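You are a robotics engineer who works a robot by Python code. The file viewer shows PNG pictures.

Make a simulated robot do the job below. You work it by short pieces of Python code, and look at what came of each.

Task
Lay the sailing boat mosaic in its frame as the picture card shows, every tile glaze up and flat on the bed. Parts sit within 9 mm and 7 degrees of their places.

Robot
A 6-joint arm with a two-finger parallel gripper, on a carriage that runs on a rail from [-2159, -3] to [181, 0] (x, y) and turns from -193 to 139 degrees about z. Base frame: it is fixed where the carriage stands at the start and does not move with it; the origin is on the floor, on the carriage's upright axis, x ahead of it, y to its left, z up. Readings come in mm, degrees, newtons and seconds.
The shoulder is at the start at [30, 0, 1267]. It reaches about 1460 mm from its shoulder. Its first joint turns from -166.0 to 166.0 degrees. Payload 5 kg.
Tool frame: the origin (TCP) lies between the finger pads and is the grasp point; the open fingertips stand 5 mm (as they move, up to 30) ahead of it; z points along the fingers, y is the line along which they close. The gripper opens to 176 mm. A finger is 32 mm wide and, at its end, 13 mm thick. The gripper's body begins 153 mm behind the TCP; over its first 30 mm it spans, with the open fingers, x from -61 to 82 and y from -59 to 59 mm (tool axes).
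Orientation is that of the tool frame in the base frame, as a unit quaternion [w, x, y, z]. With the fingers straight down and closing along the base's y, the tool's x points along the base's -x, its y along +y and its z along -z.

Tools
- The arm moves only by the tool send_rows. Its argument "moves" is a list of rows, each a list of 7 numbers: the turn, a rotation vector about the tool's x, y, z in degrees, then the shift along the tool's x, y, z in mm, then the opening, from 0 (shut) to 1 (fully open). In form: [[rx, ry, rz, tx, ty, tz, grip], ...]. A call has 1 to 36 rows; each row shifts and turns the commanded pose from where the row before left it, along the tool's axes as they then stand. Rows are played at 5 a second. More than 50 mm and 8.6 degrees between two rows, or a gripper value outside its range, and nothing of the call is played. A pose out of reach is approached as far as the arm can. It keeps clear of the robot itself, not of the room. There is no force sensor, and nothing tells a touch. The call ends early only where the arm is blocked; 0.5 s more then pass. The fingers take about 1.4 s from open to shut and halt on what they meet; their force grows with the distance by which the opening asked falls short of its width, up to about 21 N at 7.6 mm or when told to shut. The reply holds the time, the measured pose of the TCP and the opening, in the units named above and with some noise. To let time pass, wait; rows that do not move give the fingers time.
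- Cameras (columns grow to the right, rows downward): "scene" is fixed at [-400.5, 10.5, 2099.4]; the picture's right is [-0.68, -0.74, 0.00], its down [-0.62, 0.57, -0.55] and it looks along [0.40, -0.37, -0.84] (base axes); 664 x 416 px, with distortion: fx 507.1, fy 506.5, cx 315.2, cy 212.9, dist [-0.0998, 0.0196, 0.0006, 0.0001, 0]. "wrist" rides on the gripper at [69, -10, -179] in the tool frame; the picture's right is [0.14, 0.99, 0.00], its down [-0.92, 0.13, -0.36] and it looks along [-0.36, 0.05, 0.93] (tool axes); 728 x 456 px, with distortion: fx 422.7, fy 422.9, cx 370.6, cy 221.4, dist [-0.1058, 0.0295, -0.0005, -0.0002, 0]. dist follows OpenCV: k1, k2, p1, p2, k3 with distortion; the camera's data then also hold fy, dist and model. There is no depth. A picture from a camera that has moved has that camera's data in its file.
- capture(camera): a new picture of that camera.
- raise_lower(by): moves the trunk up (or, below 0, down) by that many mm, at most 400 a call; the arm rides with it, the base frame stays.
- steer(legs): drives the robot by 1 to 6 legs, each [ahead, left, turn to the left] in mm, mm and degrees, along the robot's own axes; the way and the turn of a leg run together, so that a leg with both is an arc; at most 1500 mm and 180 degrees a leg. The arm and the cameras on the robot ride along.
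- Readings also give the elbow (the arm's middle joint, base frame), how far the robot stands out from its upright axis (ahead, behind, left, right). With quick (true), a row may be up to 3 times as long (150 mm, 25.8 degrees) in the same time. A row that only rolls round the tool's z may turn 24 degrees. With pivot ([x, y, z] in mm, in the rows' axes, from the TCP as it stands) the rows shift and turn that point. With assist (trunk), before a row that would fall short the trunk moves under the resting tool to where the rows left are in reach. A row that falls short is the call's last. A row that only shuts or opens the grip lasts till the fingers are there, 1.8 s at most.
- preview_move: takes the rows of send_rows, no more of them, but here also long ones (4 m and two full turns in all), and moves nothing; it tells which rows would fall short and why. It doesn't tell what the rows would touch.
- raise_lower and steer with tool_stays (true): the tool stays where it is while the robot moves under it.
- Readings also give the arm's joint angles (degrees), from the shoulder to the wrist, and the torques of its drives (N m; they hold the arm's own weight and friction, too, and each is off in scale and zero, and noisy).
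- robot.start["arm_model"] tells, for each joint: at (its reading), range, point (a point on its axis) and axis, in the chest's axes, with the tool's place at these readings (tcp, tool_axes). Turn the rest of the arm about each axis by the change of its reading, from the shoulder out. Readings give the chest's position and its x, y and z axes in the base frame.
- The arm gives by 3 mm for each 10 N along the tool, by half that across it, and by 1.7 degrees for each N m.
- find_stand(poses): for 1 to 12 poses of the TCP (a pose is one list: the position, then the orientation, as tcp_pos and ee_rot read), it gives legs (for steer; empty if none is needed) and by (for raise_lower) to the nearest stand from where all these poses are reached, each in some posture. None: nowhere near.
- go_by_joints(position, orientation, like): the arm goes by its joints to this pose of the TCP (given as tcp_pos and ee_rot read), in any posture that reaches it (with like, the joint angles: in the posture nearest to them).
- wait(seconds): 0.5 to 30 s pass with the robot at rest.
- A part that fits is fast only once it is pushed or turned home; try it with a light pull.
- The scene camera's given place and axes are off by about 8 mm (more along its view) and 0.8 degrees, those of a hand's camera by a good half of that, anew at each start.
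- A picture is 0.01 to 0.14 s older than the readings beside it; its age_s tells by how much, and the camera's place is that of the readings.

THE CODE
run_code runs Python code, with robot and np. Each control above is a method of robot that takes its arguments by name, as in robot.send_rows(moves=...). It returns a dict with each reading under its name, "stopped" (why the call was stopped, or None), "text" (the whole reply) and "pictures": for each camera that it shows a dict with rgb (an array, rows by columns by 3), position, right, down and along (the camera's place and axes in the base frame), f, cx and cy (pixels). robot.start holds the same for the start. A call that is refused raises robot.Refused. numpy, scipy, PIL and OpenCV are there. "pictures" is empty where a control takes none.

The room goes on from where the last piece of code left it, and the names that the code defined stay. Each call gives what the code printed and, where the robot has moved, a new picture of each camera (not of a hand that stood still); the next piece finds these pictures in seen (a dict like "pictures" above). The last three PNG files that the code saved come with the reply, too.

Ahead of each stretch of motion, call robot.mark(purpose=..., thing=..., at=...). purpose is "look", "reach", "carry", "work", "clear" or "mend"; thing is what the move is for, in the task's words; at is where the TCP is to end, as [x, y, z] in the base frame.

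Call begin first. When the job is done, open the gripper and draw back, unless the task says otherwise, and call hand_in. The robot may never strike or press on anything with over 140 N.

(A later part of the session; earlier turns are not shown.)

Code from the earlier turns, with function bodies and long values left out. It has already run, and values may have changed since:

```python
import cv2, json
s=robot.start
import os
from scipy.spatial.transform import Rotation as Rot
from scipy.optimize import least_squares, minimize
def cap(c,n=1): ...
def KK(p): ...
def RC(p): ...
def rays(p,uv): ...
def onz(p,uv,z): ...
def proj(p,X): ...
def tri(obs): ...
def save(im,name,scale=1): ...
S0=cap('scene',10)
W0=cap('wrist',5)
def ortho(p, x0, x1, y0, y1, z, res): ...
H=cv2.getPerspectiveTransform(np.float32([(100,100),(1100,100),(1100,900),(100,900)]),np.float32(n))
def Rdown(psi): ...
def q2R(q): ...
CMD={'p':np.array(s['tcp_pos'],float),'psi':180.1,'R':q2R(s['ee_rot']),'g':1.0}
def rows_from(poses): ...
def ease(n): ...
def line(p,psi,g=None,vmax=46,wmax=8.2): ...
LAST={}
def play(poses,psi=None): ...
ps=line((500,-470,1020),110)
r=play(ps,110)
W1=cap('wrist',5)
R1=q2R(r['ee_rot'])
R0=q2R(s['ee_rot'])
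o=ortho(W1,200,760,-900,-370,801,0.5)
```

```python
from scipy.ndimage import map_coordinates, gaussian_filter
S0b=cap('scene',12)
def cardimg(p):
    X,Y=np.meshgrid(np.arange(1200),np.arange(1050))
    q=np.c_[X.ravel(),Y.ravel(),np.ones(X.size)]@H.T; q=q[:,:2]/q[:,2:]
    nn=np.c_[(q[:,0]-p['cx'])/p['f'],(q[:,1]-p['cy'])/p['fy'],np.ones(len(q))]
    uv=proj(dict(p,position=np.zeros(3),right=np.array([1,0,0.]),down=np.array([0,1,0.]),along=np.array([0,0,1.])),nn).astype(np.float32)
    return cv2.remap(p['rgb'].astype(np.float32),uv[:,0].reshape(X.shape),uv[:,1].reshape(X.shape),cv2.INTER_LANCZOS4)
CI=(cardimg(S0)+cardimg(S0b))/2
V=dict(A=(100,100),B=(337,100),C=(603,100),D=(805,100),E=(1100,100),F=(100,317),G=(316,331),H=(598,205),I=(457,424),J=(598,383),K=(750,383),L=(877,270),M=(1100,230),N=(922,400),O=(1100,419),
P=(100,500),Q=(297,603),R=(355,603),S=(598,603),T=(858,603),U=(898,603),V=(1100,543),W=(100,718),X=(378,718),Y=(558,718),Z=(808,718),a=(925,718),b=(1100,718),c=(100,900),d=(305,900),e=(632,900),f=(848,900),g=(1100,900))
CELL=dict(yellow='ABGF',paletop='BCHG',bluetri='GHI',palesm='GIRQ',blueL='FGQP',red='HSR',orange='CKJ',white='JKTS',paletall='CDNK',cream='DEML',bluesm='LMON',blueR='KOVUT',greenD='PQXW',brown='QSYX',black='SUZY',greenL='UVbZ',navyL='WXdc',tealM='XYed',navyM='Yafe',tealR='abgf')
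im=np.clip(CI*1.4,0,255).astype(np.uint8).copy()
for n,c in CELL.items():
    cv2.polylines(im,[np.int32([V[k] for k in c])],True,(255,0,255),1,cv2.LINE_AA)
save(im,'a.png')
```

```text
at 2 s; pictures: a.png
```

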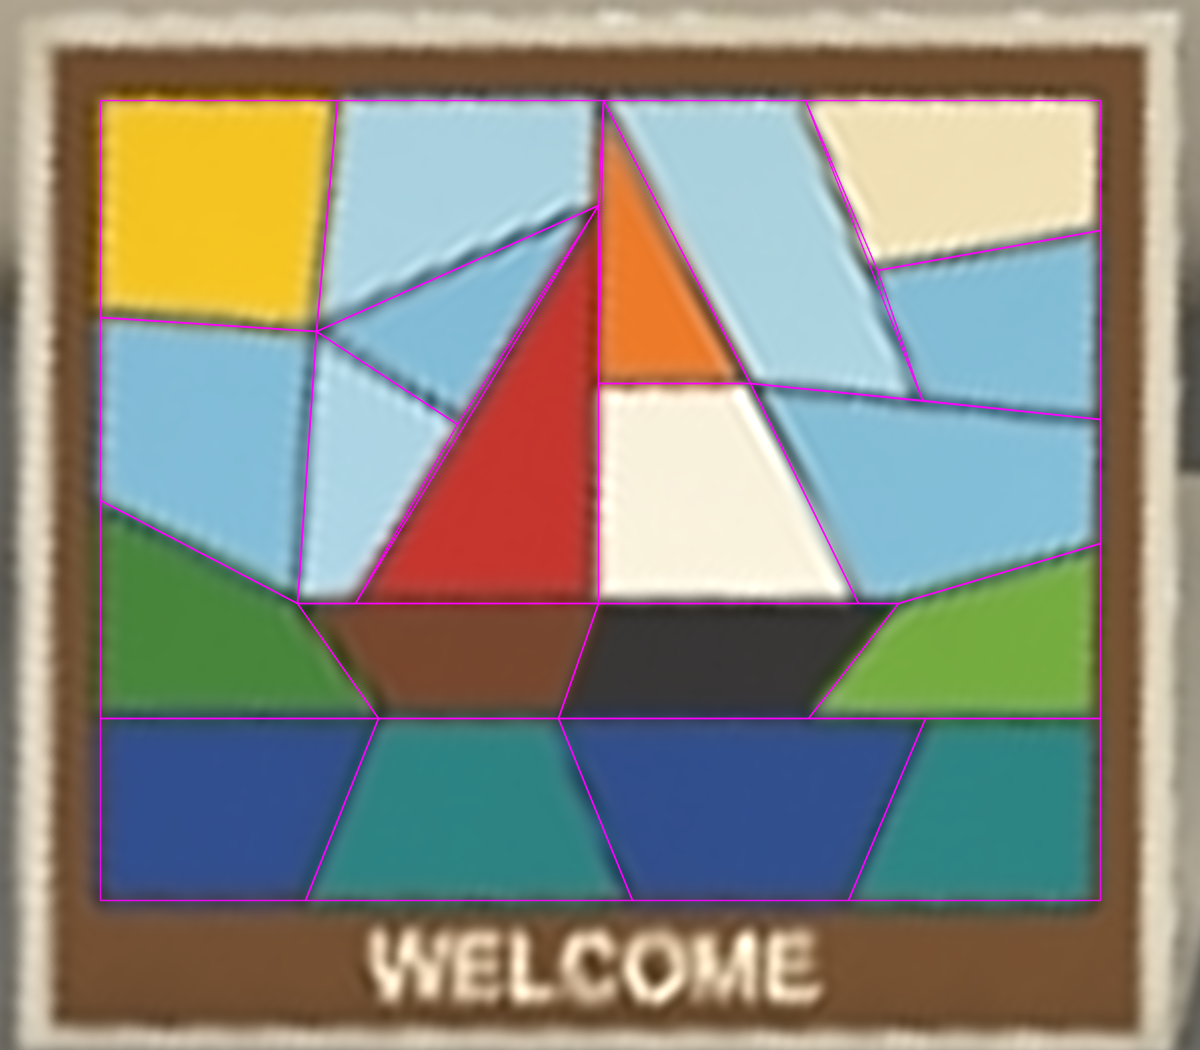

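```python
def area(P): return 0.5*np.sum(P[:,0]*np.roll(P[:,1],-1)-np.roll(P[:,0],-1)*P[:,1])
def centroid(P):
    Q=np.roll(P,-1,0); c=P[:,0]*Q[:,1]-Q[:,0]*P[:,1]; return ((P+Q)*c[:,None]).sum(0)/(3*c.sum())
def R2(a): a=np.radians(a); return np.array([[np.cos(a),-np.sin(a)],[np.sin(a),np.cos(a)]])
def lines_of(P):
    e=np.roll(P,-1,0)-P; e/=np.linalg.norm(e,axis=1)[:,None]; n=np.c_[e[:,1],-e[:,0]]; return n,(n*P).sum(1)
def poly_of(n,d): return np.array([np.linalg.solve(np.array([n[i-1],n[i]]),[d[i-1],d[i]]) for i in range(len(n))])
def inset(P,g): n,d=lines_of(P); return poly_of(n,d-g)
def cellpoly(name,Wd=250.,Ht=195.):
    # mosaic axes aligned with the base: card right = -x, card up = -y ; origin in the bed's centre
    P=np.array([V[k] for k in CELL[name]],float)
    P=np.c_[-(P[:,0]-600)/1000*Wd,(P[:,1]-500)/800*Ht]
    return P if area(P)>0 else P[::-1]
def samp(p,X):
    uv=proj(p,X); im=p['rgb'].astype(np.float32)
    return np.stack([map_coordinates(im[...,c],[uv[:,1],uv[:,0]],order=1,mode='constant',cval=np.nan) for c in range(3)],-1)
def segment(p,xy,z,thr=28,half=75,res=0.5):
    o=ortho(p,xy[0]-half,xy[0]+half,xy[1]-half,xy[1]+half,z,res); c=o.shape[0]//2
    col=np.median(o[c-6:c+6,c-6:c+6].reshape(-1,3),0)
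    m=(np.linalg.norm(o-col,axis=2)<thr).astype(np.uint8)
    m=cv2.morphologyEx(m,cv2.MORPH_OPEN,np.ones((3,3)))
    n,l=cv2.connectedComponents(m); m=(l==l[c,c]).astype(np.uint8)
    cs=max(cv2.findContours(m,cv2.RETR_EXTERNAL,cv2.CHAIN_APPROX_NONE)[0],key=len)[:,0].astype(float)
    return np.c_[xy[0]+half-cs[:,0]*res,xy[1]-half+cs[:,1]*res],col
def sdist(P,X):
    n,d=lines_of(P); return (X@n.T-d).max(1)
def match(P,C):
    P0=P-centroid(P); c=centroid(C); res=[]
    for a in range(0,360,15):
        f=lambda v: sdist(P0,(C[::3]-v[:2])@R2(v[2]))+v[3]
        o=least_squares(f,[c[0],c[1],a,0],loss='soft_l1'); res.append((np.sqrt(np.mean(o.fun**2)),o.x))
    res.sort(key=lambda t:t[0]); b=res[0]
    alt=[t for t in res if abs((t[1][2]-b[1][2]+180)%360-180)>20][0]
    return b,alt
def edgepts(p,P,z,rng=2.5,step=1.5,margin=5,zf=None):
    # subpixel points on the glaze outline near polygon P (world xy); returns list of (edge index, xy, contrast)
    n,d=lines_of(P); out=[]; ts=np.arange(-rng-1.5,rng+1.51,0.1)
    for i in range(len(P)):
        a,b=P[i],P[(i+1)%len(P)]; L=np.linalg.norm(b-a)
        mg=min(margin,L*0.33)
        for u in np.arange(mg,L-mg+1e-6,step):
            q=a+(b-a)*u/L; X=q+ts[:,None]*n[i]
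            c=samp(p,np.c_[X,np.full(len(X),z) if zf is None else zf(X)])
            if np.isnan(c).any(): continue
            ci=np.median(c[:15],0); dd=np.linalg.norm(c-ci,axis=1); dd=gaussian_filter(dd,1.5)
            k0=np.argmax(dd>max(14,0.33*dd.max()))
            if dd.max()<16 or k0<12: continue
            g=np.gradient(dd); lo=max(k0-6,1); k=lo+np.argmax(g[lo:k0+12])
            # centre of the gradient peak
            w=np.clip(g[max(k-8,0):k+9]-0.5*g[k],0,None); t=(w*ts[max(k-8,0):k+9]).sum()/max(w.sum(),1e-9)
            if abs(t)<=rng: out.append((i,q+t*n[i],dd.max(),ci))
    return out
def fitlines(P,pts):
    n,d=lines_of(P); n=n.copy(); d=d.copy(); cnt=[]
    for i in range(len(P)):
        X=np.array([q[1] for q in pts if q[0]==i]); cnt.append(len(X))
        if len(X)<2: continue
        m=(P[i]+P[(i+1)%len(P)])/2; e=np.array([-n[i][1],n[i][0]]); u=(X-m)@e; v=(X-m)@n[i]
        o=least_squares(lambda c:np.r_[c[0]+c[1]*u-v,3*c[1]],[np.median(v),0],loss='cauchy',f_scale=0.25).x
        nn=n[i]-o[1]*e; nn/=np.linalg.norm(nn); d[i]=nn@(m+o[0]*n[i]); n[i]=nn
    return poly_of(n,d),cnt
def place(P0,v): return P0@R2(v[2]).T+np.array(v[:2])
px2w=lambda u,v:(760-u*0.5,-900+v*0.5)
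seeds=dict(yellow=px2w(657,325),greenL=px2w(310,370),navyL=px2w(170,615),red=px2w(485,610),brown=px2w(330,830),blueL=px2w(600,865),paletall=px2w(815,815),navyM=px2w(760,545),bluesm=tuple(onz(W1,[(183,430)],801)[0,:2]))
MEAS={}
for n_,xy in seeds.items():
    C,col=segment(W1,xy,801,thr=32)
    P=cellpoly(n_); b,alt=match(P,C)
    Pw=place(inset(P-centroid(P),b[1][3]),b[1])
    for it in range(2): Pw,cnt=fitlines(Pw,edgepts(W1,Pw,801))
    MEAS[n_]=(Pw,b[1])
    print(n_,np.round(col),'rms %.2f'%b[0],np.round(b[1],1),'alt %.2f'%alt[0],np.round(alt[1][2]),cnt,np.round(np.linalg.norm(np.roll(Pw,-1,0)-Pw,axis=1),1),np.round(np.linalg.norm(np.roll(P,-1,0)-P,axis=1),1))
def draw(p,polys,name,scale=2,crop=None):
    im=cv2.resize(np.clip(p['rgb'],0,255).astype(np.uint8),None,fx=scale,fy=scale,interpolation=cv2.INTER_CUBIC)
    for P in polys:
        P,col=(P if isinstance(P,tuple) else (P,(255,0,255)))
        D=np.concatenate([np.linspace(P[i],P[(i+1)%len(P)],8) for i in range(len(P))])
        cv2.polylines(im,[np.int32(((proj(p,D)+0.5)*scale-0.5)*16)],True,col,1,cv2.LINE_AA,4)
    if crop: im=im[crop[1]*scale:crop[3]*scale,crop[0]*scale:crop[2]*scale]
    save(im,name)
Z=lambda P,z:np.c_[P,np.full(len(P),z)]
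draw(W1,[Z(v[0],801) for v in MEAS.values()],'a.png',3,(130,0,530,456))
```

```text
yellow [193. 162.  60.] rms 1.06 [ 4.321e+02 -7.389e+02  2.265e+02  5.000e-01] alt 1.69 45.0 [32, 31, 36, 28] [57.1 56.5 63.  51.4] [54.1 56.6 59.2 52.9]
greenL [101. 143.  76.] rms 0.49 [ 6.068e+02 -7.157e+02  3.755e+02  7.000e-01] alt 4.59 181.0 [44, 21, 29, 18] [74.4 40.5 52.3 36.2] [73.  42.7 52.6 35.9]
navyL [ 66.  85. 138.] rms 0.43 [ 6.774e+02 -5.902e+02  3.943e+02  1.000e-01] alt 3.23 214.0 [28, 25, 40, 24] [51.6 46.5 69.9 44.7] [51.2 48.  69.5 44.4]
red [164.  72.  72.] rms 0.34 [ 516.3 -597.8  -36.8    1.1] alt 7.05 184.0 [34, 55, 65] [ 60.3  92.3 110.4] [ 60.8  97.  114.5]
brown [129. 105.  95.] rms 0.57 [ 596.4 -483.3  260.9    1.6] alt 4.05 82.0 [23, 12, 43, 15] [43.1 27.  75.1 33.6] [45.  29.8 75.2 34.6]
blueL [123. 167. 198.] rms 0.73 [ 461.2 -466.5   28.1    0.8] alt 3.60 202.0 [31, 36, 31, 24] [55.9 63.8 55.5 44.8] [55.3 66.5 54.1 44.6]
paletall [167. 202. 225.] rms 0.38 [ 353.5 -492.5  170.7    0.7] alt 1.88 351.0 [23, 47, 28, 47] [44.1 79.8 51.  79.4] [43.2 78.8 50.5 78.2]
navyM [ 62.  82. 135.] rms 1.44 [ 3.772e+02 -6.275e+02  2.785e+02  3.000e-01] alt 6.60 97.0 [31, 26, 48, 25] [55.6 47.9 94.5 47.1] [54.  48.4 91.8 48.1]
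bluesm [ 97. 139. 163.] rms 0.68 [ 4.510e+02 -9.203e+02  1.248e+02  3.000e-01] alt 3.59 -40.0 [24, 24, 34, 17] [45.4 45.9 60.4 35.2] [44.7 46.1 56.6 33.6]
at 2 s; pictures: a.png
```

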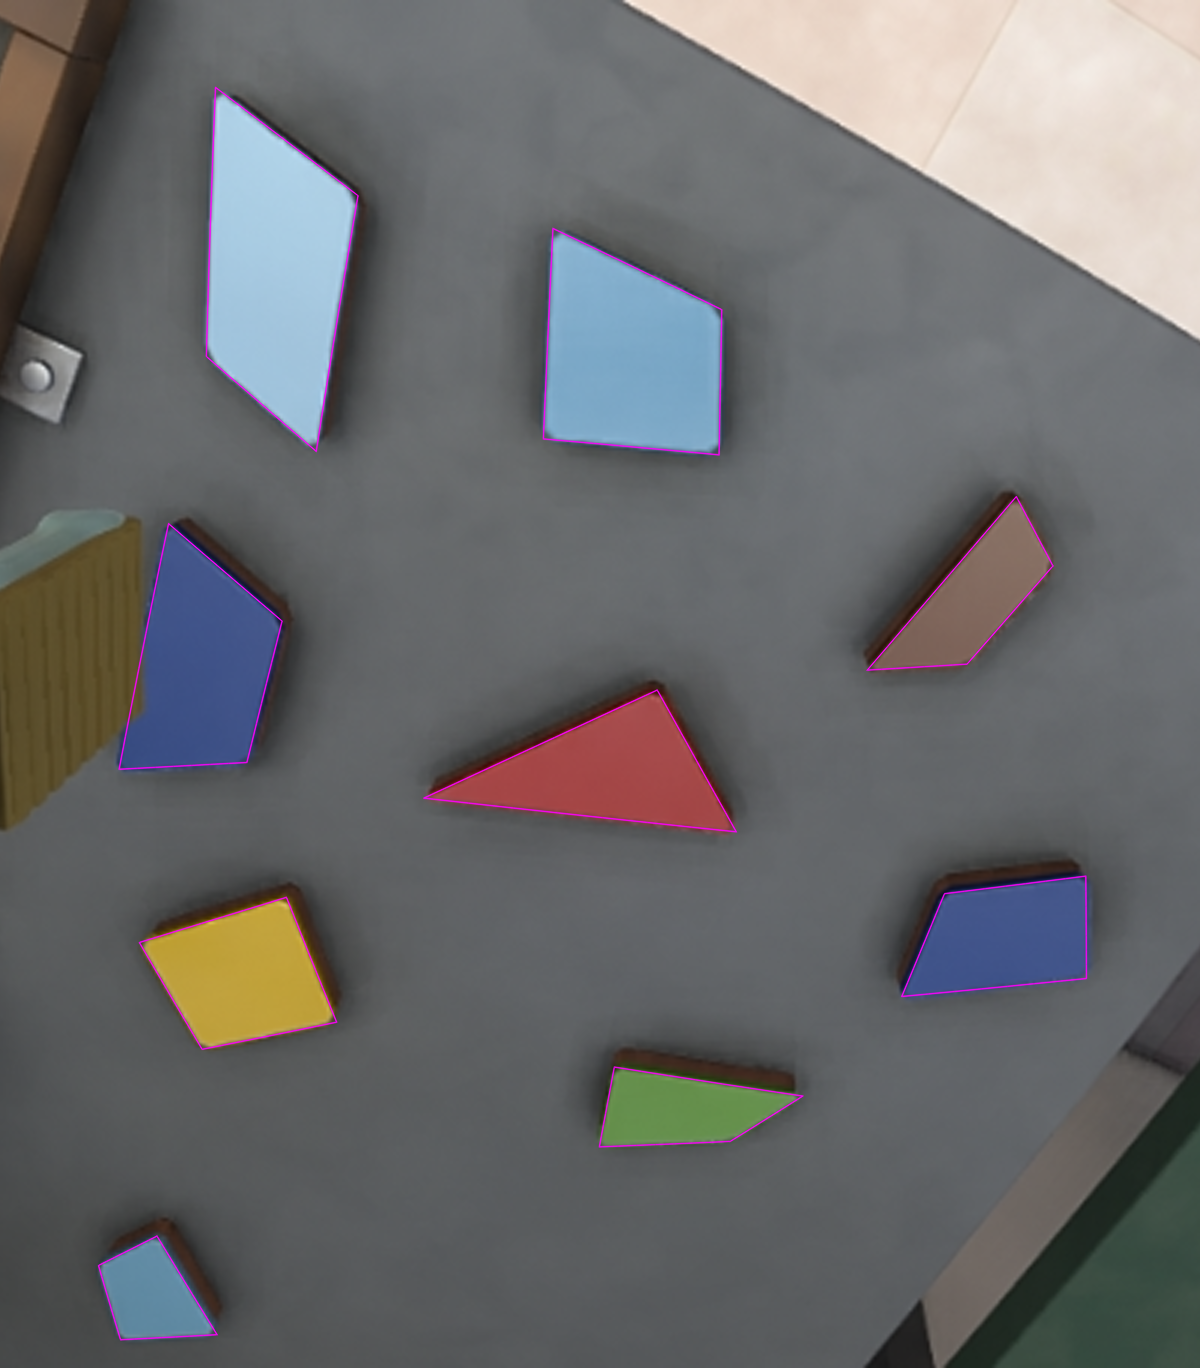

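```python
robot.mark(purpose='look',thing='mosaic frame',at=[135,-560,990])
r=play(line((135,-560,990),82),82)
W2=cap('wrist',6)
save(W2['rgb'],'a.png',2)
```

```text
t 5.1 cmd [ 135. -560.  990.] meas [134.2, -558.1, 987.2] rot err [-0.21  0.42  0.19] w 176.0 j [79.6, 35.9, 0.0, 130.7, 1.4, 13.7, 17.2]
at 5 s; pictures: scene, wrist, a.png
```

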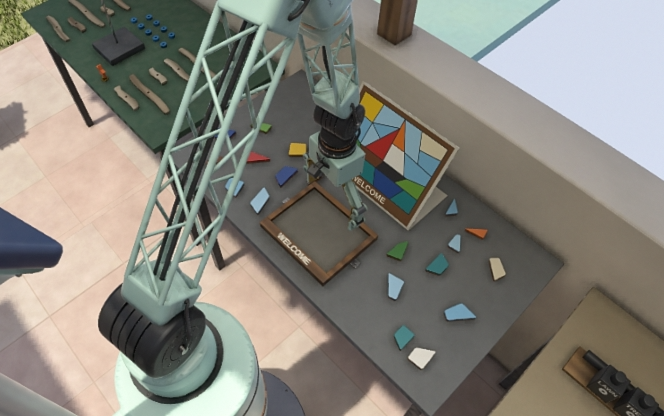

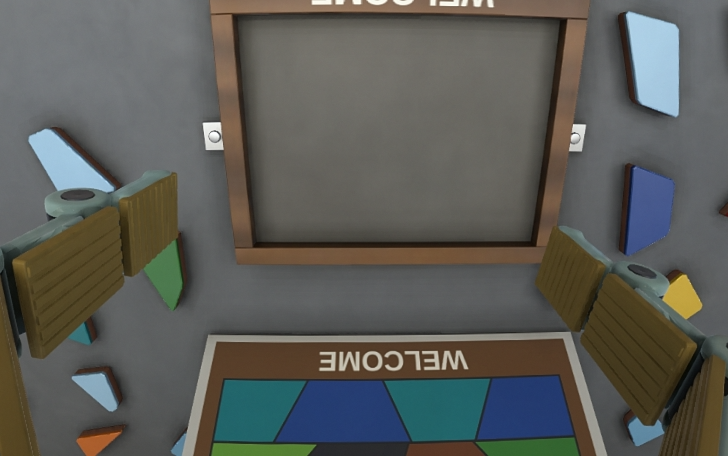

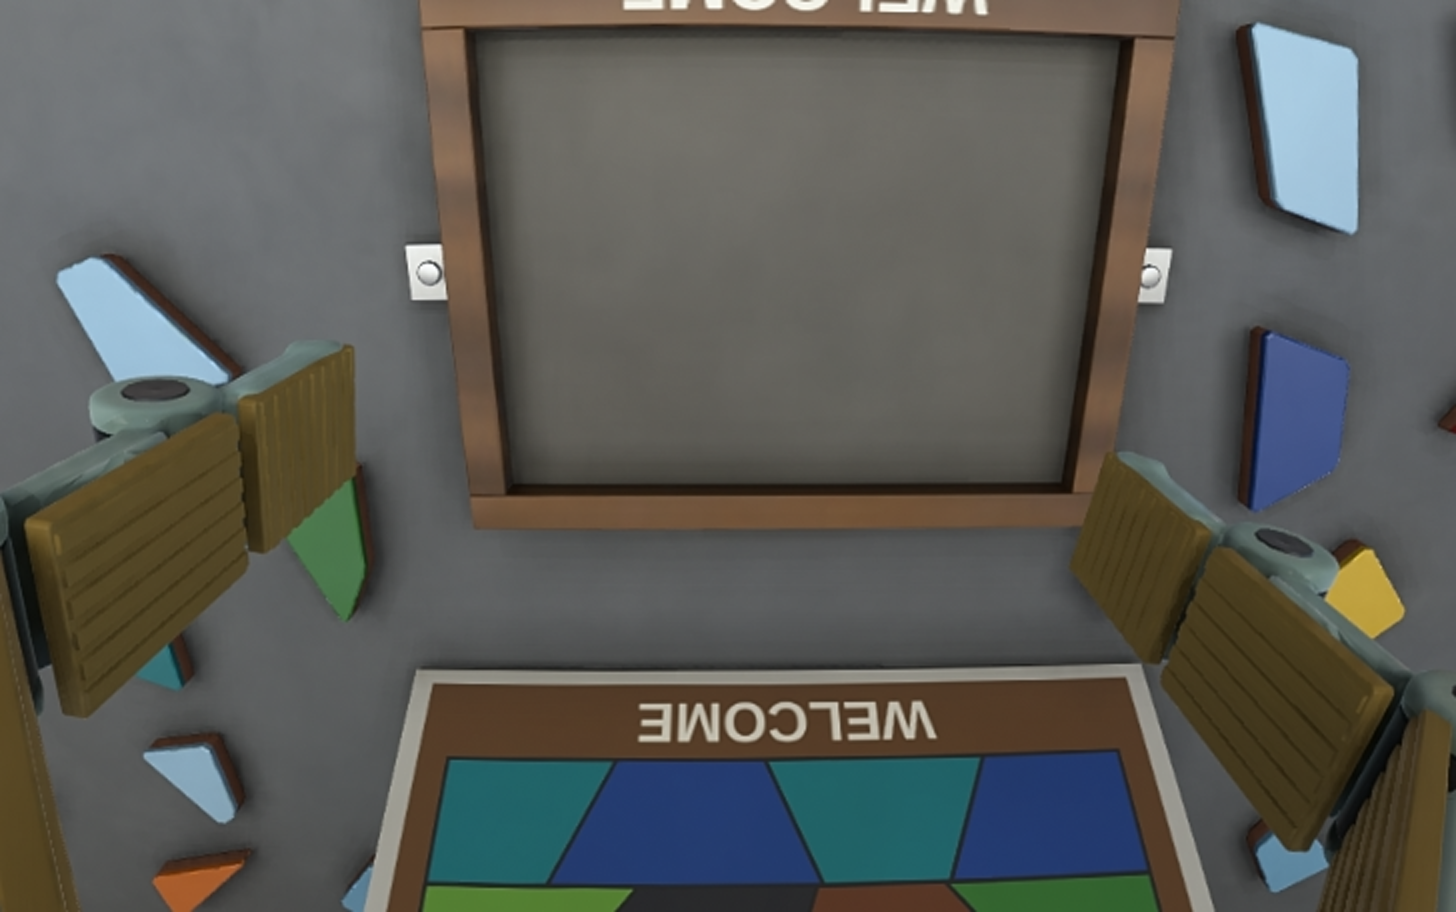

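```python
R_=q2R(r['ee_rot']);print(R_.T@(W2['position']-np.array(r['tcp_pos'])), R_.T@RC(W2))
def crops(p,cs,h=20,sc=12,gain=1.5,cols=4):
    out=[]
    for (u,v) in cs:
        M=np.float32([[1/sc,0,u-h],[0,1/sc,v-h]])
        c=cv2.warpAffine(p['rgb'].astype(np.float32),M,(2*h*sc,2*h*sc),flags=cv2.INTER_CUBIC|cv2.WARP_INVERSE_MAP)*gain
        c=np.ascontiguousarray(np.clip(c,0,255).astype(np.uint8))
        for k in range(-h,h,5):
            cv2.line(c,((k+h)*sc,0),((k+h)*sc,6),(255,255,0)); cv2.line(c,(0,(k+h)*sc),(6,(k+h)*sc),(255,255,0))
        cv2.putText(c,'%d,%d'%(u-h,v-h),(10,22),0,0.6,(255,255,0),1)
        out.append(c)
    while len(out)%cols: out.append(np.zeros_like(out[0]))
    return np.vstack([np.hstack(out[i:i+cols]) for i in range(0,len(out),cols)])
save(crops(W2,[(230,20),(570,20),(250,248),(540,248),(172,180),(172,235),(560,235),(542,282)],h=20,sc=10),'a.png')
save(ortho(W2,-30,300,-720,-420,814,0.25)*1.4,'b.png')
```

```text
[  66.2854678   -10.59401686 -180.35815359] [[ 1.39682747e-01 -9.22872537e-01 -3.58733831e-01]
 [ 9.90215232e-01  1.29972055e-01  5.13999019e-02]
 [-7.83444769e-04 -3.62414633e-01  9.31985139e-01]]
at 5 s; pictures: a.png, b.png
```

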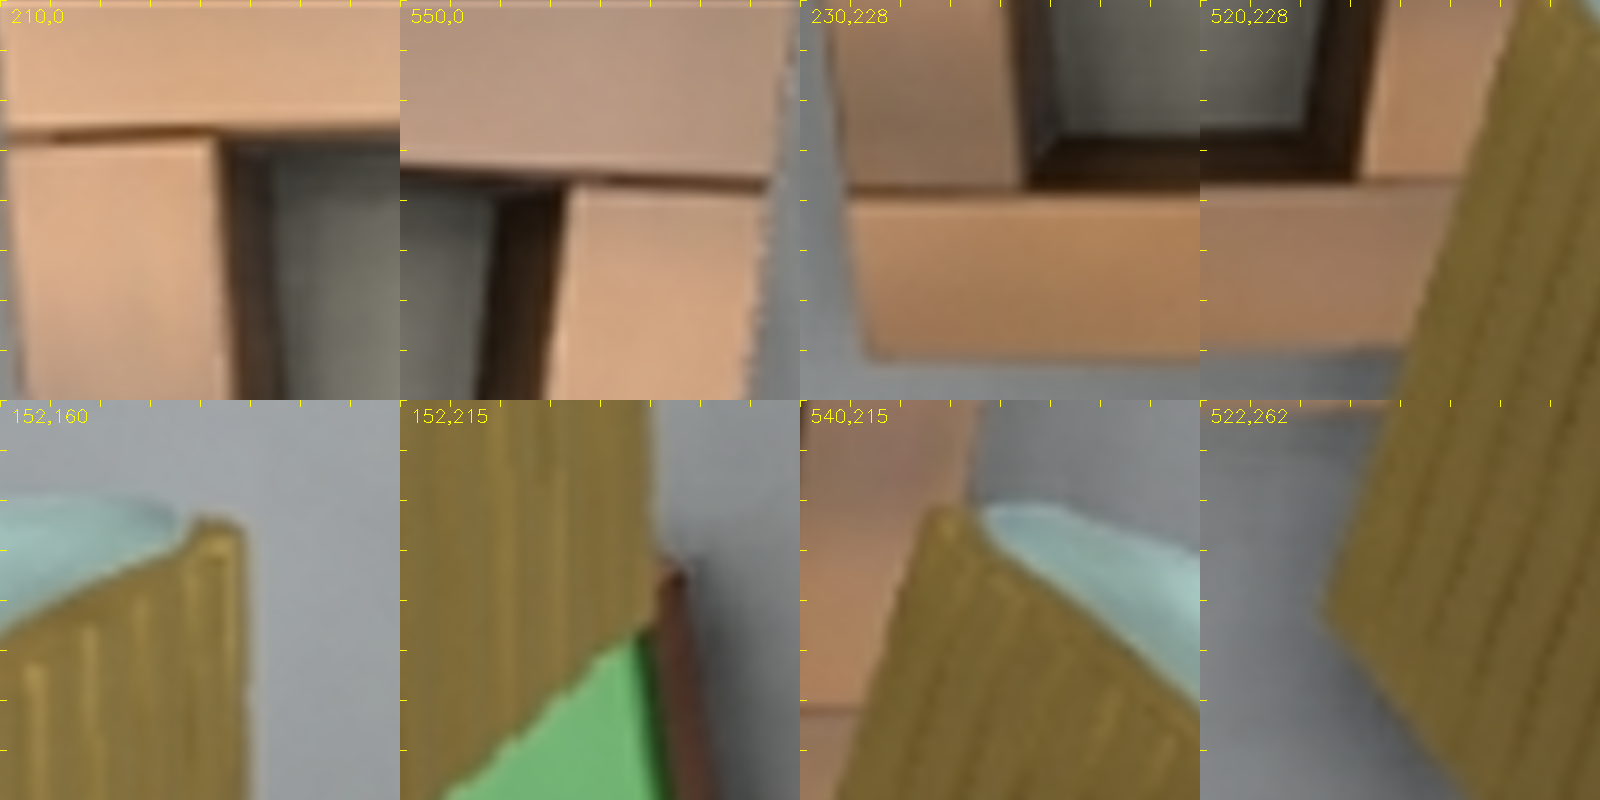

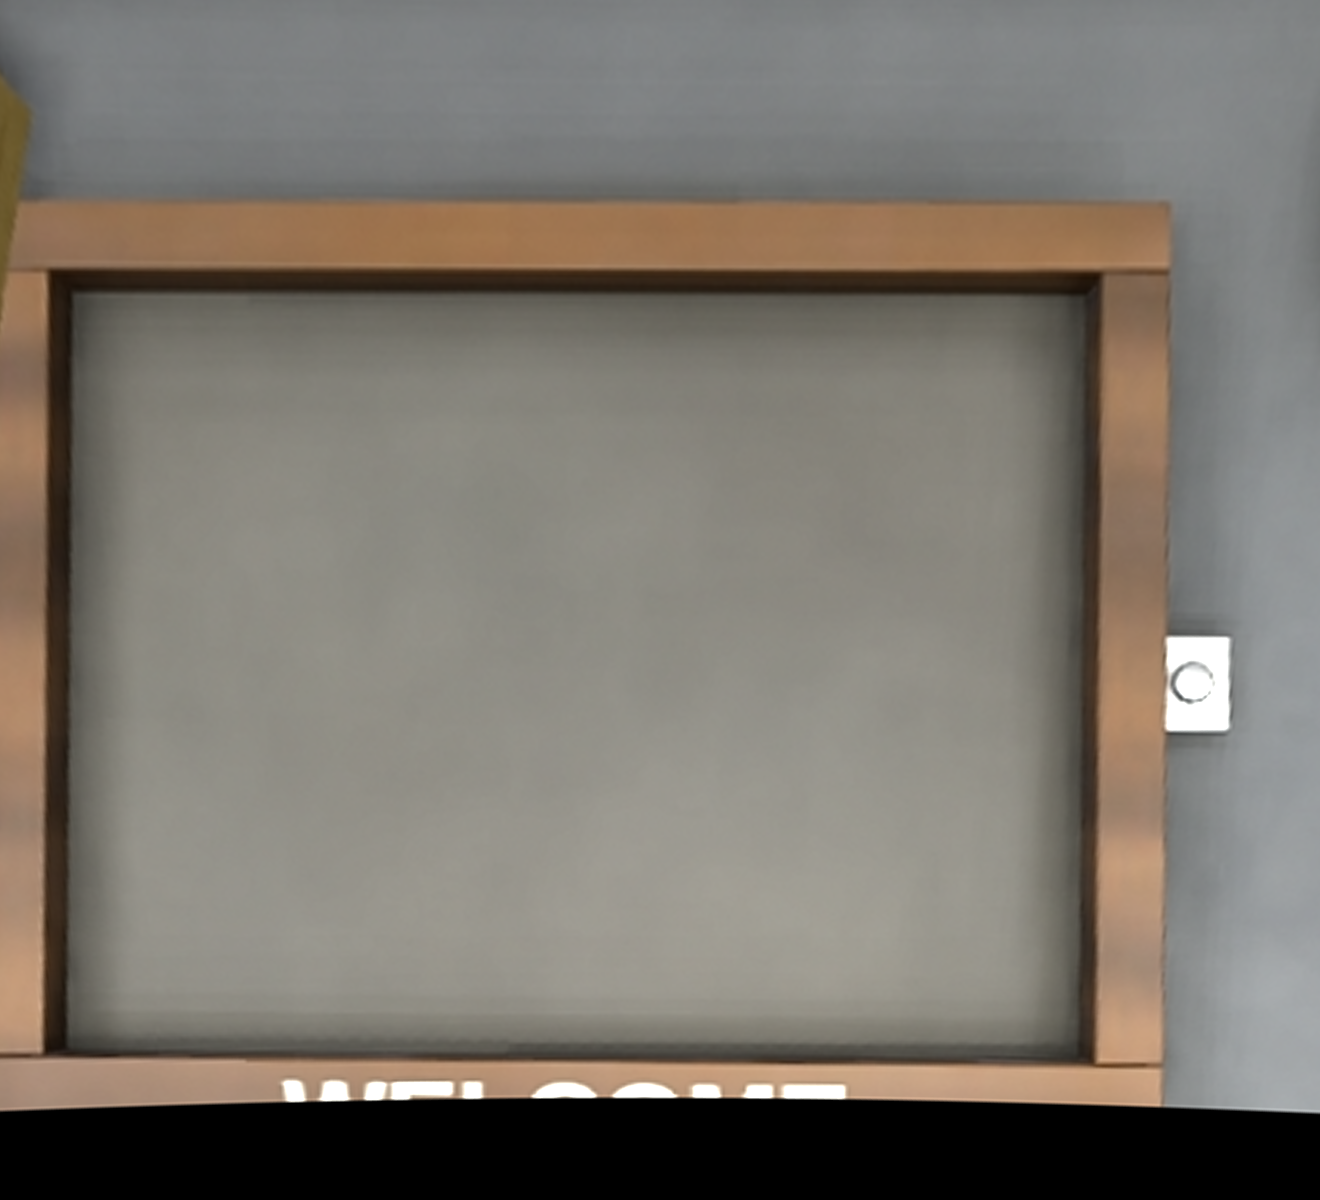

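```python
MNT_R=(R0.T@RC(W0)+R1.T@RC(W1)+R_.T@RC(W2))/3
u_,_,vt=np.linalg.svd(MNT_R); MNT_R=u_@vt; MNT_P=np.array([69.,-10,-179])
def toolpose(p):
    u_,_,vt=np.linalg.svd(RC(p)); R=(u_@vt)@MNT_R.T; return np.array(p['position'])-R@MNT_P,R
for p in (W0,W1,W2):
    t,R=toolpose(p); print(np.round(t,1),np.round(R[:,2],4),np.degrees(np.arctan2(R[1,0],R[0,0])))
def find_px(p,name,uv,z,thr=32,ang=None,init=None):
    xy=onz(p,[uv],z)[0,:2]
    C,col=segment(p,xy,z,thr=thr); P=cellpoly(name)
    P0=P-centroid(P); c=centroid(C)
    f=lambda v: np.r_[sdist(P0*v[3],(C[::3]-v[:2])@R2(v[2])),30*(v[3]-1)]
    o=least_squares(f,[c[0],c[1],ang,1],loss='cauchy',f_scale=0.7)
    Pw=place(P0*o.x[3],o.x)
    for it in range(2):
        pts=edgepts(p,Pw,z); Pw,cnt=fitlines(Pw,pts)
    return Pw,pts,cnt
ANG={k:v[1][2] for k,v in MEAS.items()}
OBS=[] # (view, object, edge, pixel)
VIEWS={'W0':W0,'W1':W1,'W2':W2,'S0':S0}
def addobs(vn,name,pts,z,edges=None):
    for i,q,_,_ in pts:
        if edges is None or i in edges: OBS.append((vn,name,i,proj(VIEWS[vn],[[*q,z]])[0]))
for n_,(Pw,_) in MEAS.items(): addobs('W1',n_,edgepts(W1,Pw,801),801)
dr={'W0':[],'W2':[],'S0':[]}
for vn,n_,uv in [('W0','navyL',(117,117)),('W0','greenL',(25,53)),('W0','brown',(195,63)),('W2','paletall',(652,62)),('W2','navyM',(650,207))]:
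    Pw,pts,cnt=find_px(VIEWS[vn],n_,uv,801,ang=ANG[n_]); print(vn,n_,cnt,np.round(centroid(Pw)-centroid(MEAS[n_][0]),1),np.round(np.sqrt(area(Pw)/area(MEAS[n_][0])),3))
    addobs(vn,n_,pts,801); dr[vn].append(Z(Pw,801))
draw(W2,dr['W2'],'a.png',4,(560,0,728,280))
draw(W0,dr['W0'],'b.png',4,(0,0,260,160))
```

```text
[ 631.2 -259.3 1169.2] [ 4.0e-04  1.2e-03 -1.0e+00] -179.98565379307854
[ 495.3 -469.1 1017.6] [ 1.0e-04  5.6e-03 -1.0e+00] 109.81359142977338
[ 133.4 -560.7  988.5] [ 0.0053  0.007  -1.    ] 81.89014130361072
W0 navyL [28, 24, 39, 22] [-1.8 -0.6] 0.975
W0 greenL [43, 20, 25, 17] [-1.4  2.6] 0.977
W0 brown [10, 13, 46, 16] [-0.2 -6.1] 1.056
W2 paletall [22, 47, 28, 47] [26.   4.3] 0.985
W2 navyM [31, 26, 56, 25] [25.7  4.8] 0.988
at 5 s; pictures: a.png, b.png
```

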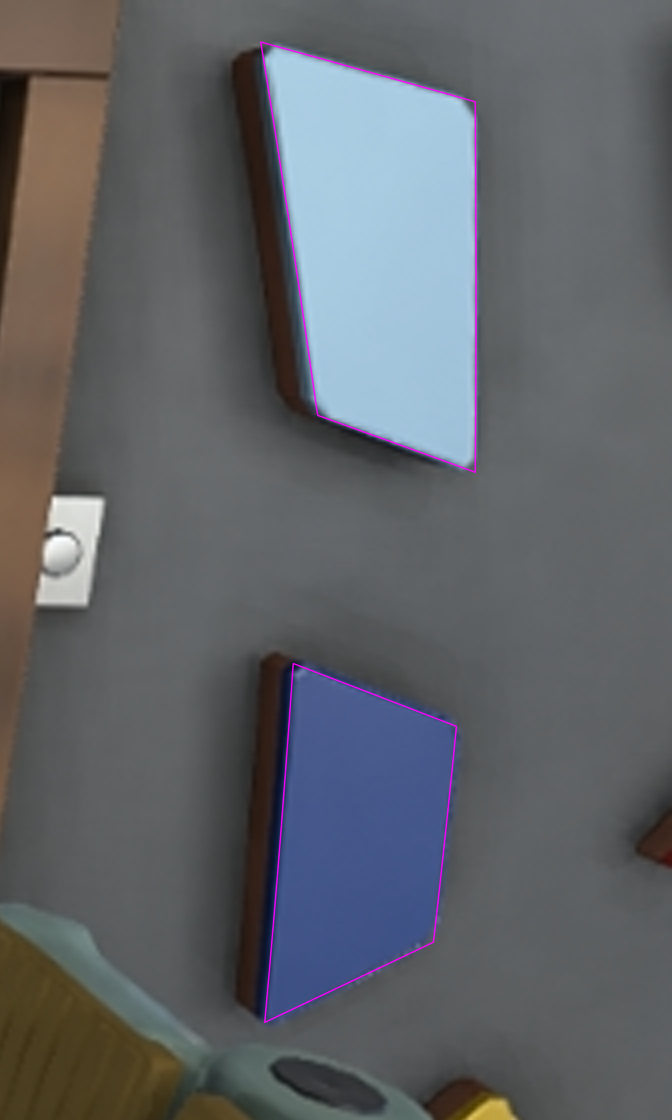

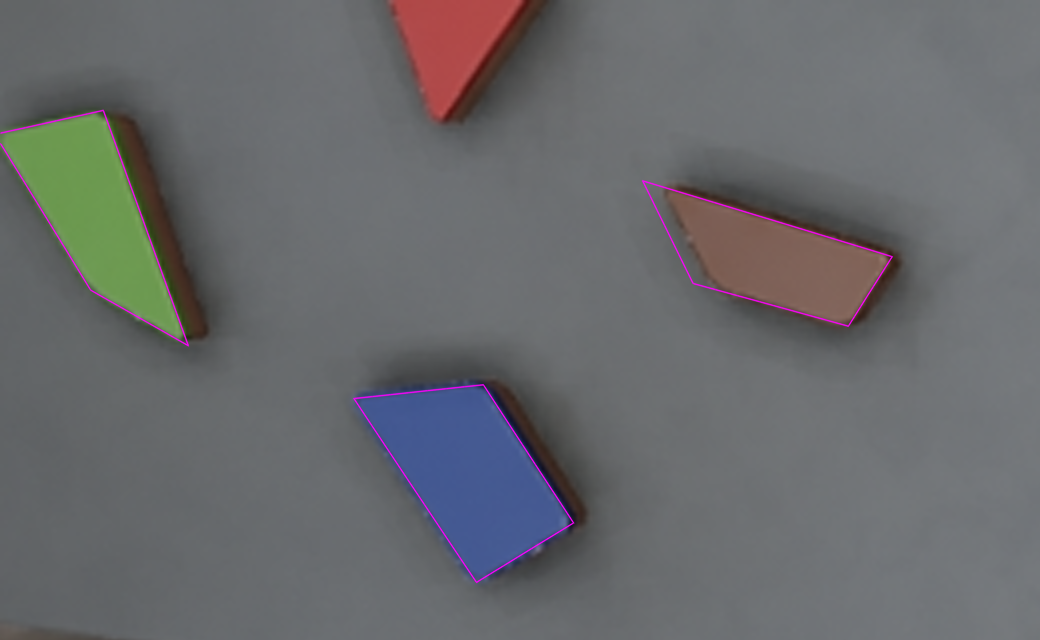

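```python
OBS=[o for o in OBS if not(o[0]=='W0' and o[1]=='brown' and o[2] in (0,1,2,3))]
PT=[('W1','jo',(151.6,18.0)),('W2','jo',(586.8,18.6)),('W1','ji',(134.6,10.0)),('W2','ji',(566.8,17.8)),('W1','screw',(141.8,125.0)),('W2','screw',(574.6,137.6)),
    ('W0','tc',(273,191)),('W1','tc',(630,177))]
def camfix(p,m,dv=np.zeros(6)):
    t,R=toolpose(p); R=Rot.from_rotvec(np.radians(dv[3:])).as_matrix()@R; t=t+dv[:3]
    Rc=R@Rot.from_rotvec(np.radians(m[3:])).as_matrix()@MNT_R
    return dict(p,position=t+R@(MNT_P+m[:3]),right=Rc[:,0],down=Rc[:,1],along=Rc[:,2])
def toolcam(m,p=W0):
    Rc=Rot.from_rotvec(np.radians(m[3:])).as_matrix()@MNT_R
    return dict(p,position=MNT_P+m[:3],right=Rc[:,0],down=Rc[:,1],along=Rc[:,2])
FT=np.array([(176.6,171.5),(177.6,231),(553.5,225.3),(534.3,283)])
print(onz(toolcam(np.zeros(6)),FT,5).round(1))
names=list(MEAS); vns=['W0','W1','W2']; pn=['jo','ji','screw','tc']
grp={}
for vn,n_,i,uv in OBS: grp.setdefault((vn,n_),[]).append((i,*uv))
grp={k:np.array(v) for k,v in grp.items()}
def unpack(x):
    m=x[:6];zt=x[6];k=7;dv={};PP={};pp={}
    for v in vns: dv[v]=x[k:k+6];k+=6
    for n_ in names: L=len(MEAS[n_][0]);PP[n_]=x[k:k+2*L].reshape(L,2);k+=2*L
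    for n_ in pn: pp[n_]=x[k:k+3];k+=3
    return m,zt,dv,PP,pp,x[k:]
def resid(x,fing=True):
    m,zt,dv,PP,pp,ex=unpack(x); cams={v:camfix(VIEWS[v],m,dv[v]) for v in vns}; out=[]
    for (vn,n_),A in grp.items():
        X=onz(cams[vn],A[:,1:],zt)[:,:2]; n,d=lines_of(PP[n_]); i=A[:,0].astype(int)
        out.append(((X*n[i]).sum(1)-d[i])*380/(cams[vn]['position'][2]-zt)/0.3/4)
    for vn,n_,uv in PT: out.append((proj(cams[vn],pp[n_])[0]-uv)/0.6)
    out+= [m[:3]/3,m[3:]/0.3]
    for v in vns: out+=[dv[v][:3]/0.5,dv[v][3:]/0.06]
    if fing:
        F=np.array([(ex[1],-88,ex[0]),(-ex[1],-88,ex[0]),(ex[1],88,ex[0]),(-ex[1],88,ex[0])])
        out.append((proj(toolcam(m),F)-FT).ravel()/1.0); out.append([(ex[0]-5)/1.5,(ex[1]-16)/1])
    else: out.append(ex-[5,16])
    return np.concatenate(out)
x0=np.r_[np.zeros(6),815,np.zeros(18),np.concatenate([MEAS[n_][0].ravel() for n_ in names]),np.concatenate([onz(W1,[[q for q in PT if q[0]=='W1' and q[1]==n_][0][2]],815)[0] for n_ in pn]),5,16]
for fing in (False,True):
    o=least_squares(resid,x0,kwargs=dict(fing=fing),loss='soft_l1')
    m,zt,dv,PP,pp,ex=unpack(o.x); sd=np.sqrt(np.diag(np.linalg.inv(o.jac.T@o.jac)))
    print('cost',o.cost,'mount',m.round(2),'zt',zt,'sd',sd[:7].round(2),ex); print({k:v.round(2) for k,v in dv.items()},{k:v.round(1) for k,v in pp.items()})
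    print(onz(toolcam(m),FT,5).round(1))
```

```text
[[ 10.  -91.1   5. ]
 [-19.7 -91.4   5. ]
 [  8.2  86.9   5. ]
 [-23.5  86.4   5. ]]
cost 58.613844029184605 mount [ 6.51  0.51 -0.   -0.44  0.26 -0.67] zt 831.8955763947677 sd [1.55 1.58 3.   0.1  0.12 0.24 3.32] [ 5. 16.]
{'W0': array([-0.12, -0.03, -0.  , -0.02,  0.01,  0.01]), 'W1': array([ 0.22, -0.12,  0.01,  0.01, -0.03, -0.1 ]), 'W2': array([-0.09,  0.15, -0.01, -0.01,  0.  ,  0.09])} {'jo': array([ 295.7, -449.3,  843. ]), 'ji': array([ 280.8, -449.7,  842.3]), 'screw': array([ 309.1, -539.6,  825.2]), 'tc': array([ 735.4, -368. ,  813.8])}
[[ 16.7 -88.1   5. ]
 [-12.8 -88.    5. ]
 [ 16.5  89.8   5. ]
 [-15.2  89.6   5. ]]
cost 62.97376168226802 mount [ 4.71  0.08  1.33 -0.4   0.3  -0.66] zt 828.908465479842 sd [0.58 0.52 1.49 0.09 0.12 0.12 1.89] [ 4.69373534 15.50033775]
{'W0': array([-0.37, -0.13,  0.01, -0.02,  0.03, -0.01]), 'W1': array([ 0.79,  0.15,  0.  ,  0.02, -0.05, -0.11]), 'W2': array([-0.13, -0.02, -0.01, -0.02,  0.  ,  0.09])} {'jo': array([ 295.5, -450.9,  840.2]), 'ji': array([ 280.6, -451.2,  839.4]), 'screw': array([ 308.9, -541.5,  822.3]), 'tc': array([ 736.9, -369.3,  810.9])}
[[ 15.5 -88.1   5. ]
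 [-13.8 -88.    5. ]
 [ 15.3  88.4   5. ]
 [-16.2  88.3   5. ]]
at 5 s; pictures: none, as the robot has not moved
```

```python
MM=m.copy(); ZT=zt; DV=dv
C1=camfix(W1,MM,dv['W1']); C2=camfix(W2,MM,dv['W2']); C0=camfix(W0,MM,dv['W0'])
def segedge(p,A,B,rng=2.0,step=3.0,sign=0):
    # strongest brightness/colour step across the image of 3D segment A-B (px range rng); returns pixels
    A=np.array(A,float);B=np.array(B,float);L=np.linalg.norm(B-A);out=[];im=p['rgb'].astype(np.float32);ts=np.arange(-rng-1,rng+1.01,0.1)
    for u in np.arange(0,L,step):
        q=proj(p,[A+(B-A)*u/L,A+(B-A)*(u+1)/L]); e=q[1]-q[0]; e/=np.linalg.norm(e); n=np.array([e[1],-e[0]])
        if not(4<q[0,0]<im.shape[1]-5 and 4<q[0,1]<im.shape[0]-5): continue
        c=0
        for w in (-1,0,1):
            X=q[0]+w*e+ts[:,None]*n
            c=c+np.stack([map_coordinates(im[...,k],[X[:,1],X[:,0]],order=1) for k in range(3)],-1)/3
        g=np.gradient(gaussian_filter(c,(3,0)),axis=0); gl=g@[0.3,0.55,0.15]
        g=np.abs(gl) if sign==0 else sign*gl
        k=10+np.argmax(g[10:-10])
        if g[k]<0.4 or k==10 or k==len(ts)-11: continue
        w=np.clip(g[k-9:k+10]-0.5*g[k],0,None); t=(w*ts[k-9:k+10]).sum()/w.sum()
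        out.append(q[0]+t*n)
    return np.array(out).reshape(-1,2)
ti=np.array([(231.7,13.3),(566.8,17.8),(536.2,246.2),(252.6,247.2)]); bi=np.array([(237.3,15),(559.7,20),(530.3,240.7),(256,241.3)])
print(onz(C2,ti,840).round(1))
for z in (826,828,830): print(z,onz(C2,bi,z).round(1)[:,:2].ravel())
# card model fit
from scipy.special import ndtr
Sm=dict(S0,rgb=(S0['rgb']+S0b['rgb'])/2)
uu,vv=np.meshgrid(np.arange(325,460),np.arange(80,230)); px=np.c_[uu.ravel(),vv.ravel()].astype(float)
un=cv2.undistortPointsIter(px.reshape(-1,1,2),KK(S0),S0['dist'],None,KK(S0),(3,50,1e-9)).reshape(-1,2)
def hom(Hm,X): q=np.c_[X,np.ones(len(X))]@Hm.T; return q[:,:2]/q[:,2:]
cc=hom(np.linalg.inv(H),un); sel=(cc[:,0]>72)&(cc[:,0]<1125)&(cc[:,1]>70)&(cc[:,1]<918)
un=un[sel]; col_=Sm['rgb'][vv.ravel()[sel],uu.ravel()[sel]]; ycc=col_@np.array([[.299,.587,.114],[-.169,-.331,.5],[.5,-.419,-.081]]).T
# layout parameters (unit square, u right, v down)
def layout(t):
    v={}; g=lambda k:t[k]; mix=lambda a,b,s:(v[a][0]+(v[b][0]-v[a][0])*s,v[a][1]+(v[b][1]-v[a][1])*s)
    v.update(A=(0,0),E=(1,0),c=(0,1),g=(1,1),B=(g('B'),0),C=(g('mast'),0),D=(g('D'),0),F=(0,g('F')),P=(0,g('P')),W=(0,g('wl')),b=(1,g('wl')),M=(1,g('M')),O=(1,g('O')),V=(1,g('V')))
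    v.update(G=(g('Gx'),g('Gy')),H=(g('mast'),g('H')),J=(g('mast'),g('J')),S=(g('mast'),g('deck')),I=(g('Ix'),g('Iy')),K=(g('Kx'),g('Ky')),L=(g('Lx'),g('Ly')),N=(g('Nx'),g('Ny')))
    for k in 'QRTU': v[k]=(g(k),g('deck'))
    for k in 'XYZa': v[k]=(g(k),g('wl'))
    for k in 'def': v[k]=(g(k),1)
    return v
U=lambda k:(V[k][0]-100)/1000; Vv=lambda k:(V[k][1]-100)/800
T0=dict(mast=U('S'),wl=Vv('W'),deck=Vv('S'),**{k:U(k) for k in 'BDQRTUXYZadef'},**{k:Vv(k) for k in 'FPMOVHJ'},**{k+'x':U(k) for k in 'GIKLN'},**{k+'y':Vv(k) for k in 'GIKLN'})
keys=list(T0)
def cardres(x,ret=False):
    v=layout(dict(zip(keys,x[:len(keys)]/1000))); co=x[len(keys):len(keys)+8].reshape(4,2); lw,sg,sc,sh=x[-4:]
    Hm=cv2.getPerspectiveTransform(np.float32([(0,0),(1,0),(1,1),(0,1)]),np.float32(co-co.mean(0)*0))
    A_=[];b_=[]
    for (a,b),(c,d) in zip([(0,0),(1,0),(1,1),(0,1)],co): A_+=[[a,b,1,0,0,0,-c*a,-c*b],[0,0,0,a,b,1,-d*a,-d*b]]; b_+=[c,d]
    Hm=np.r_[np.linalg.solve(A_,b_),1].reshape(3,3)
    Ds=[]
    for n_,c in list(CELL.items())+[('out','AEgc')]:
        P=hom(Hm,np.array([v[k] for k in c],float)); P=P if area(P)>0 else P[::-1]; n,d=lines_of(P)
        Ds.append(un@n.T-d+(lw if n_!='out' else -lw))
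    out=[]
    for ch,s_ in ((0,sg),(1,sc),(2,sc)):
        cov=lambda s:np.array([ndtr(-D/s).prod(1) for D in Ds]).T
        A=cov(s_) if ch else (1+sh)*cov(s_)-sh*cov(1.3)
        A=np.c_[A,np.ones(len(A))]; co_=np.linalg.lstsq(A,ycc[:,ch],rcond=None)[0]; out.append((A@co_-ycc[:,ch])*(1 if ch==0 else 0.7))
    return np.concatenate(out)
x0=np.r_[[T0[k]*1000 for k in keys],hom(H,np.array([(97,96),(1100,96),(1100,905),(97,905.)])).ravel(),0.3,0.5,0.9,0.3]
import time; t_=time.time()
oc=least_squares(cardres,x0,loss='soft_l1',f_scale=4,max_nfev=12); print(time.time()-t_,np.sqrt(np.mean(oc.fun**2)),oc.x[-4:])
TC=dict(zip(keys,oc.x[:len(keys)]/1000)); LV=layout(TC); print({k:(round(v[0]*240,1),round(v[1]*180,1)) for k,v in LV.items()})
```

```text
[[  37.5 -452.2  840. ]
 [ 280.2 -451.   840. ]
 [ 281.8 -632.7  840. ]
 [  38.4 -634.5  840. ]]
826 [  37.5 -452.   281.1 -451.3  281.9 -633.6   37.9 -635.1]
828 [  38.1 -452.2  280.2 -451.5  281.  -632.7   38.5 -634.2]
830 [  38.7 -452.4  279.4 -451.7  280.1 -631.9   39.1 -633.4]
35.078234910964966 1.876519908497928 [0.32084807 0.48138175 1.17765707 0.29696304]
{'A': (0, 0), 'E': (240, 0), 'c': (0, 180), 'g': (240, 180), 'B': (np.float64(57.9), 0), 'C': (np.float64(120.1), 0), 'D': (np.float64(168.5), 0), 'F': (0, np.float64(48.3)), 'P': (0, np.float64(90.2)), 'W': (0, np.float64(138.1)), 'b': (240, np.float64(138.1)), 'M': (240, np.float64(29.9)), 'O': (240, np.float64(72.0)), 'V': (240, np.float64(99.7)), 'G': (np.float64(52.0), np.float64(52.0)), 'H': (np.float64(120.1), np.float64(23.9)), 'J': (np.float64(120.1), np.float64(63.9)), 'S': (np.float64(120.1), np.float64(112.3)), 'I': (np.float64(88.1), np.float64(72.6)), 'K': (np.float64(156.9), np.float64(64.1)), 'L': (np.float64(185.0), np.float64(38.6)), 'N': (np.float64(197.3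), np.float64(67.7)), 'Q': (np.float64(48.2), np.float64(112.3)), 'R': (np.float64(62.1), np.float64(112.3)), 'T': (np.float64(184.2), np.float64(112.3)), 'U': (np.float64(192.3), np.float64(112.3)), 'X': (np.float64(69.1), np.float64(138.1)), 'Y': (np.float64(111.4), np.float64(138.1)), 'Z': (np.float64(170.4), np.float64(138.1)), 'a': (np.float64(200.1), np.float64(138.1)), 'd': (np.float64(50.0), 180), 'e': (np.float64(128.0), 180), 'f': (np.float64(180.6), 180)}
at 5 s; pictures: none, as the robot has not moved
```

```python
def cellpoly(name,Wd=240.,Ht=180.):
    P=np.array([LV[k] for k in CELL[name]],float)
    P=np.c_[-(P[:,0]-0.5)*Wd,(P[:,1]-0.5)*Ht]
    return P if area(P)>0 else P[::-1]
def rigid(P0,pts,v0,free_inset=True):
    I=np.array([q[0] for q in pts]); X=np.array([q[1] for q in pts]); n,d=lines_of(P0)
    f=lambda v:(((X-v[:2])@R2(v[2]))*n[I]).sum(1)-d[I]+(v[3] if free_inset else 0)
    o=least_squares(f,[*v0[:3],0.0],loss='soft_l1',f_scale=0.3)
    return o.x,[round(float(np.median(o.fun[I==i])),2) if (I==i).any() else None for i in range(len(P0))],np.sqrt(np.mean(o.fun**2))
TILE={}
for n_ in names:
    P=cellpoly(n_); P0=P-centroid(P)
    Pw=onz(C1,proj(W1,Z(MEAS[n_][0],801)),ZT)[:,:2]
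    pts=edgepts(C1,Pw,ZT); Pw,cnt=fitlines(Pw,pts)
    v,e,rms=rigid(P0,pts,[*centroid(Pw),ANG[n_]])
    TILE[n_]=v[:3].copy()
    print(n_,v.round(2),e,'rms %.2f'%rms,np.round(np.linalg.norm(np.roll(Pw,-1,0)-Pw,axis=1),1),np.round(np.linalg.norm(np.roll(inset(P,v[3]),-1,0)-inset(P,v[3]),axis=1),1))
    if n_ in('yellow','paletall'):
        for k in range(1,4):
            v2,e,rms=rigid(P0,[((q[0]-k)%4,q[1]) for q in pts],[*centroid(Pw),ANG[n_]+90*k]); print('   alt',k,v2.round(1),rms)
save(crops(W1,[(210,322),(363,368),(462,310),(342,113)],h=40,sc=8,cols=2,gain=1.3),'a.png')
```

```text
yellow [ 4.3866e+02 -7.0531e+02  2.2678e+02  2.1000e-01] [-0.16, 0.11, -0.15, 0.16] rms 0.24 [52.1 51.9 57.7 47.3] [51.8 51.9 57.5 47.9]
   alt 1 [ 439.  -707.2  323.     0.8] 3.133585428775034
   alt 2 [ 4.386e+02 -7.065e+02  4.072e+02  2.000e-01] 1.173690998666561
   alt 3 [ 441.1 -704.4  496.9    2. ] 3.389148735466503
greenL [ 6.0001e+02 -6.8288e+02  3.7680e+02  3.3000e-01] [-0.01, -0.04, -0.03, 0.02] rms 0.27 [68.9 37.1 48.  33.6] [68.6 37.6 48.8 32.9]
navyL [ 663.48 -567.36  396.26    1.19] [0.16, -0.14, 0.15, -0.25] rms 0.61 [47.8 42.8 64.8 41.5] [48.1 43.4 66.  39.6]
red [ 515.56 -575.12  -35.61    0.77] [0.01, -0.01, -0.01] rms 0.29 [ 55.9  84.8 101.8] [ 55.7  85.1 101.7]
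brown [ 588.08 -469.53  260.7     1.13] [-0.07, 0.02, -0.01, -0.02] rms 0.18 [40.  25.  69.4 31.2] [40.9 24.8 67.9 30.2]
blueL [ 463.47 -454.74   27.04    0.47] [0.01, -0.03, -0.02, -0.02] rms 0.14 [51.8 59.  51.3 41.4] [52.1 59.3 51.2 41.1]
paletall [ 3.6398e+02 -4.7951e+02  1.6992e+02  2.6000e-01] [0.1, -0.09, 0.07, -0.07] rms 0.19 [40.7 73.7 47.  73.1] [40.  72.9 47.8 73.4]
   alt 1 [ 359.7 -465.7  289.4   12.2] 16.184614352041077
   alt 2 [ 3.642e+02 -4.820e+02  3.501e+02  3.000e-01] 1.762914758881419
   alt 3 [ 362.5 -473.5  474.4   12.8] 15.275765942220408
navyM [ 386.78 -603.15  278.6     0.97] [-0.22, 0.12, -0.02, 0.4] rms 0.59 [51.3 44.  86.7 43.1] [51.3 44.1 85.8 43. ]
bluesm [ 4.5755e+02 -8.7029e+02  1.2471e+02  2.3000e-01] [0.18, -0.14, 0.05, -0.23] rms 0.30 [41.3 41.7 55.2 32. ] [42.5 41.5 55.1 31.1]
at 5 s; pictures: a.png
```

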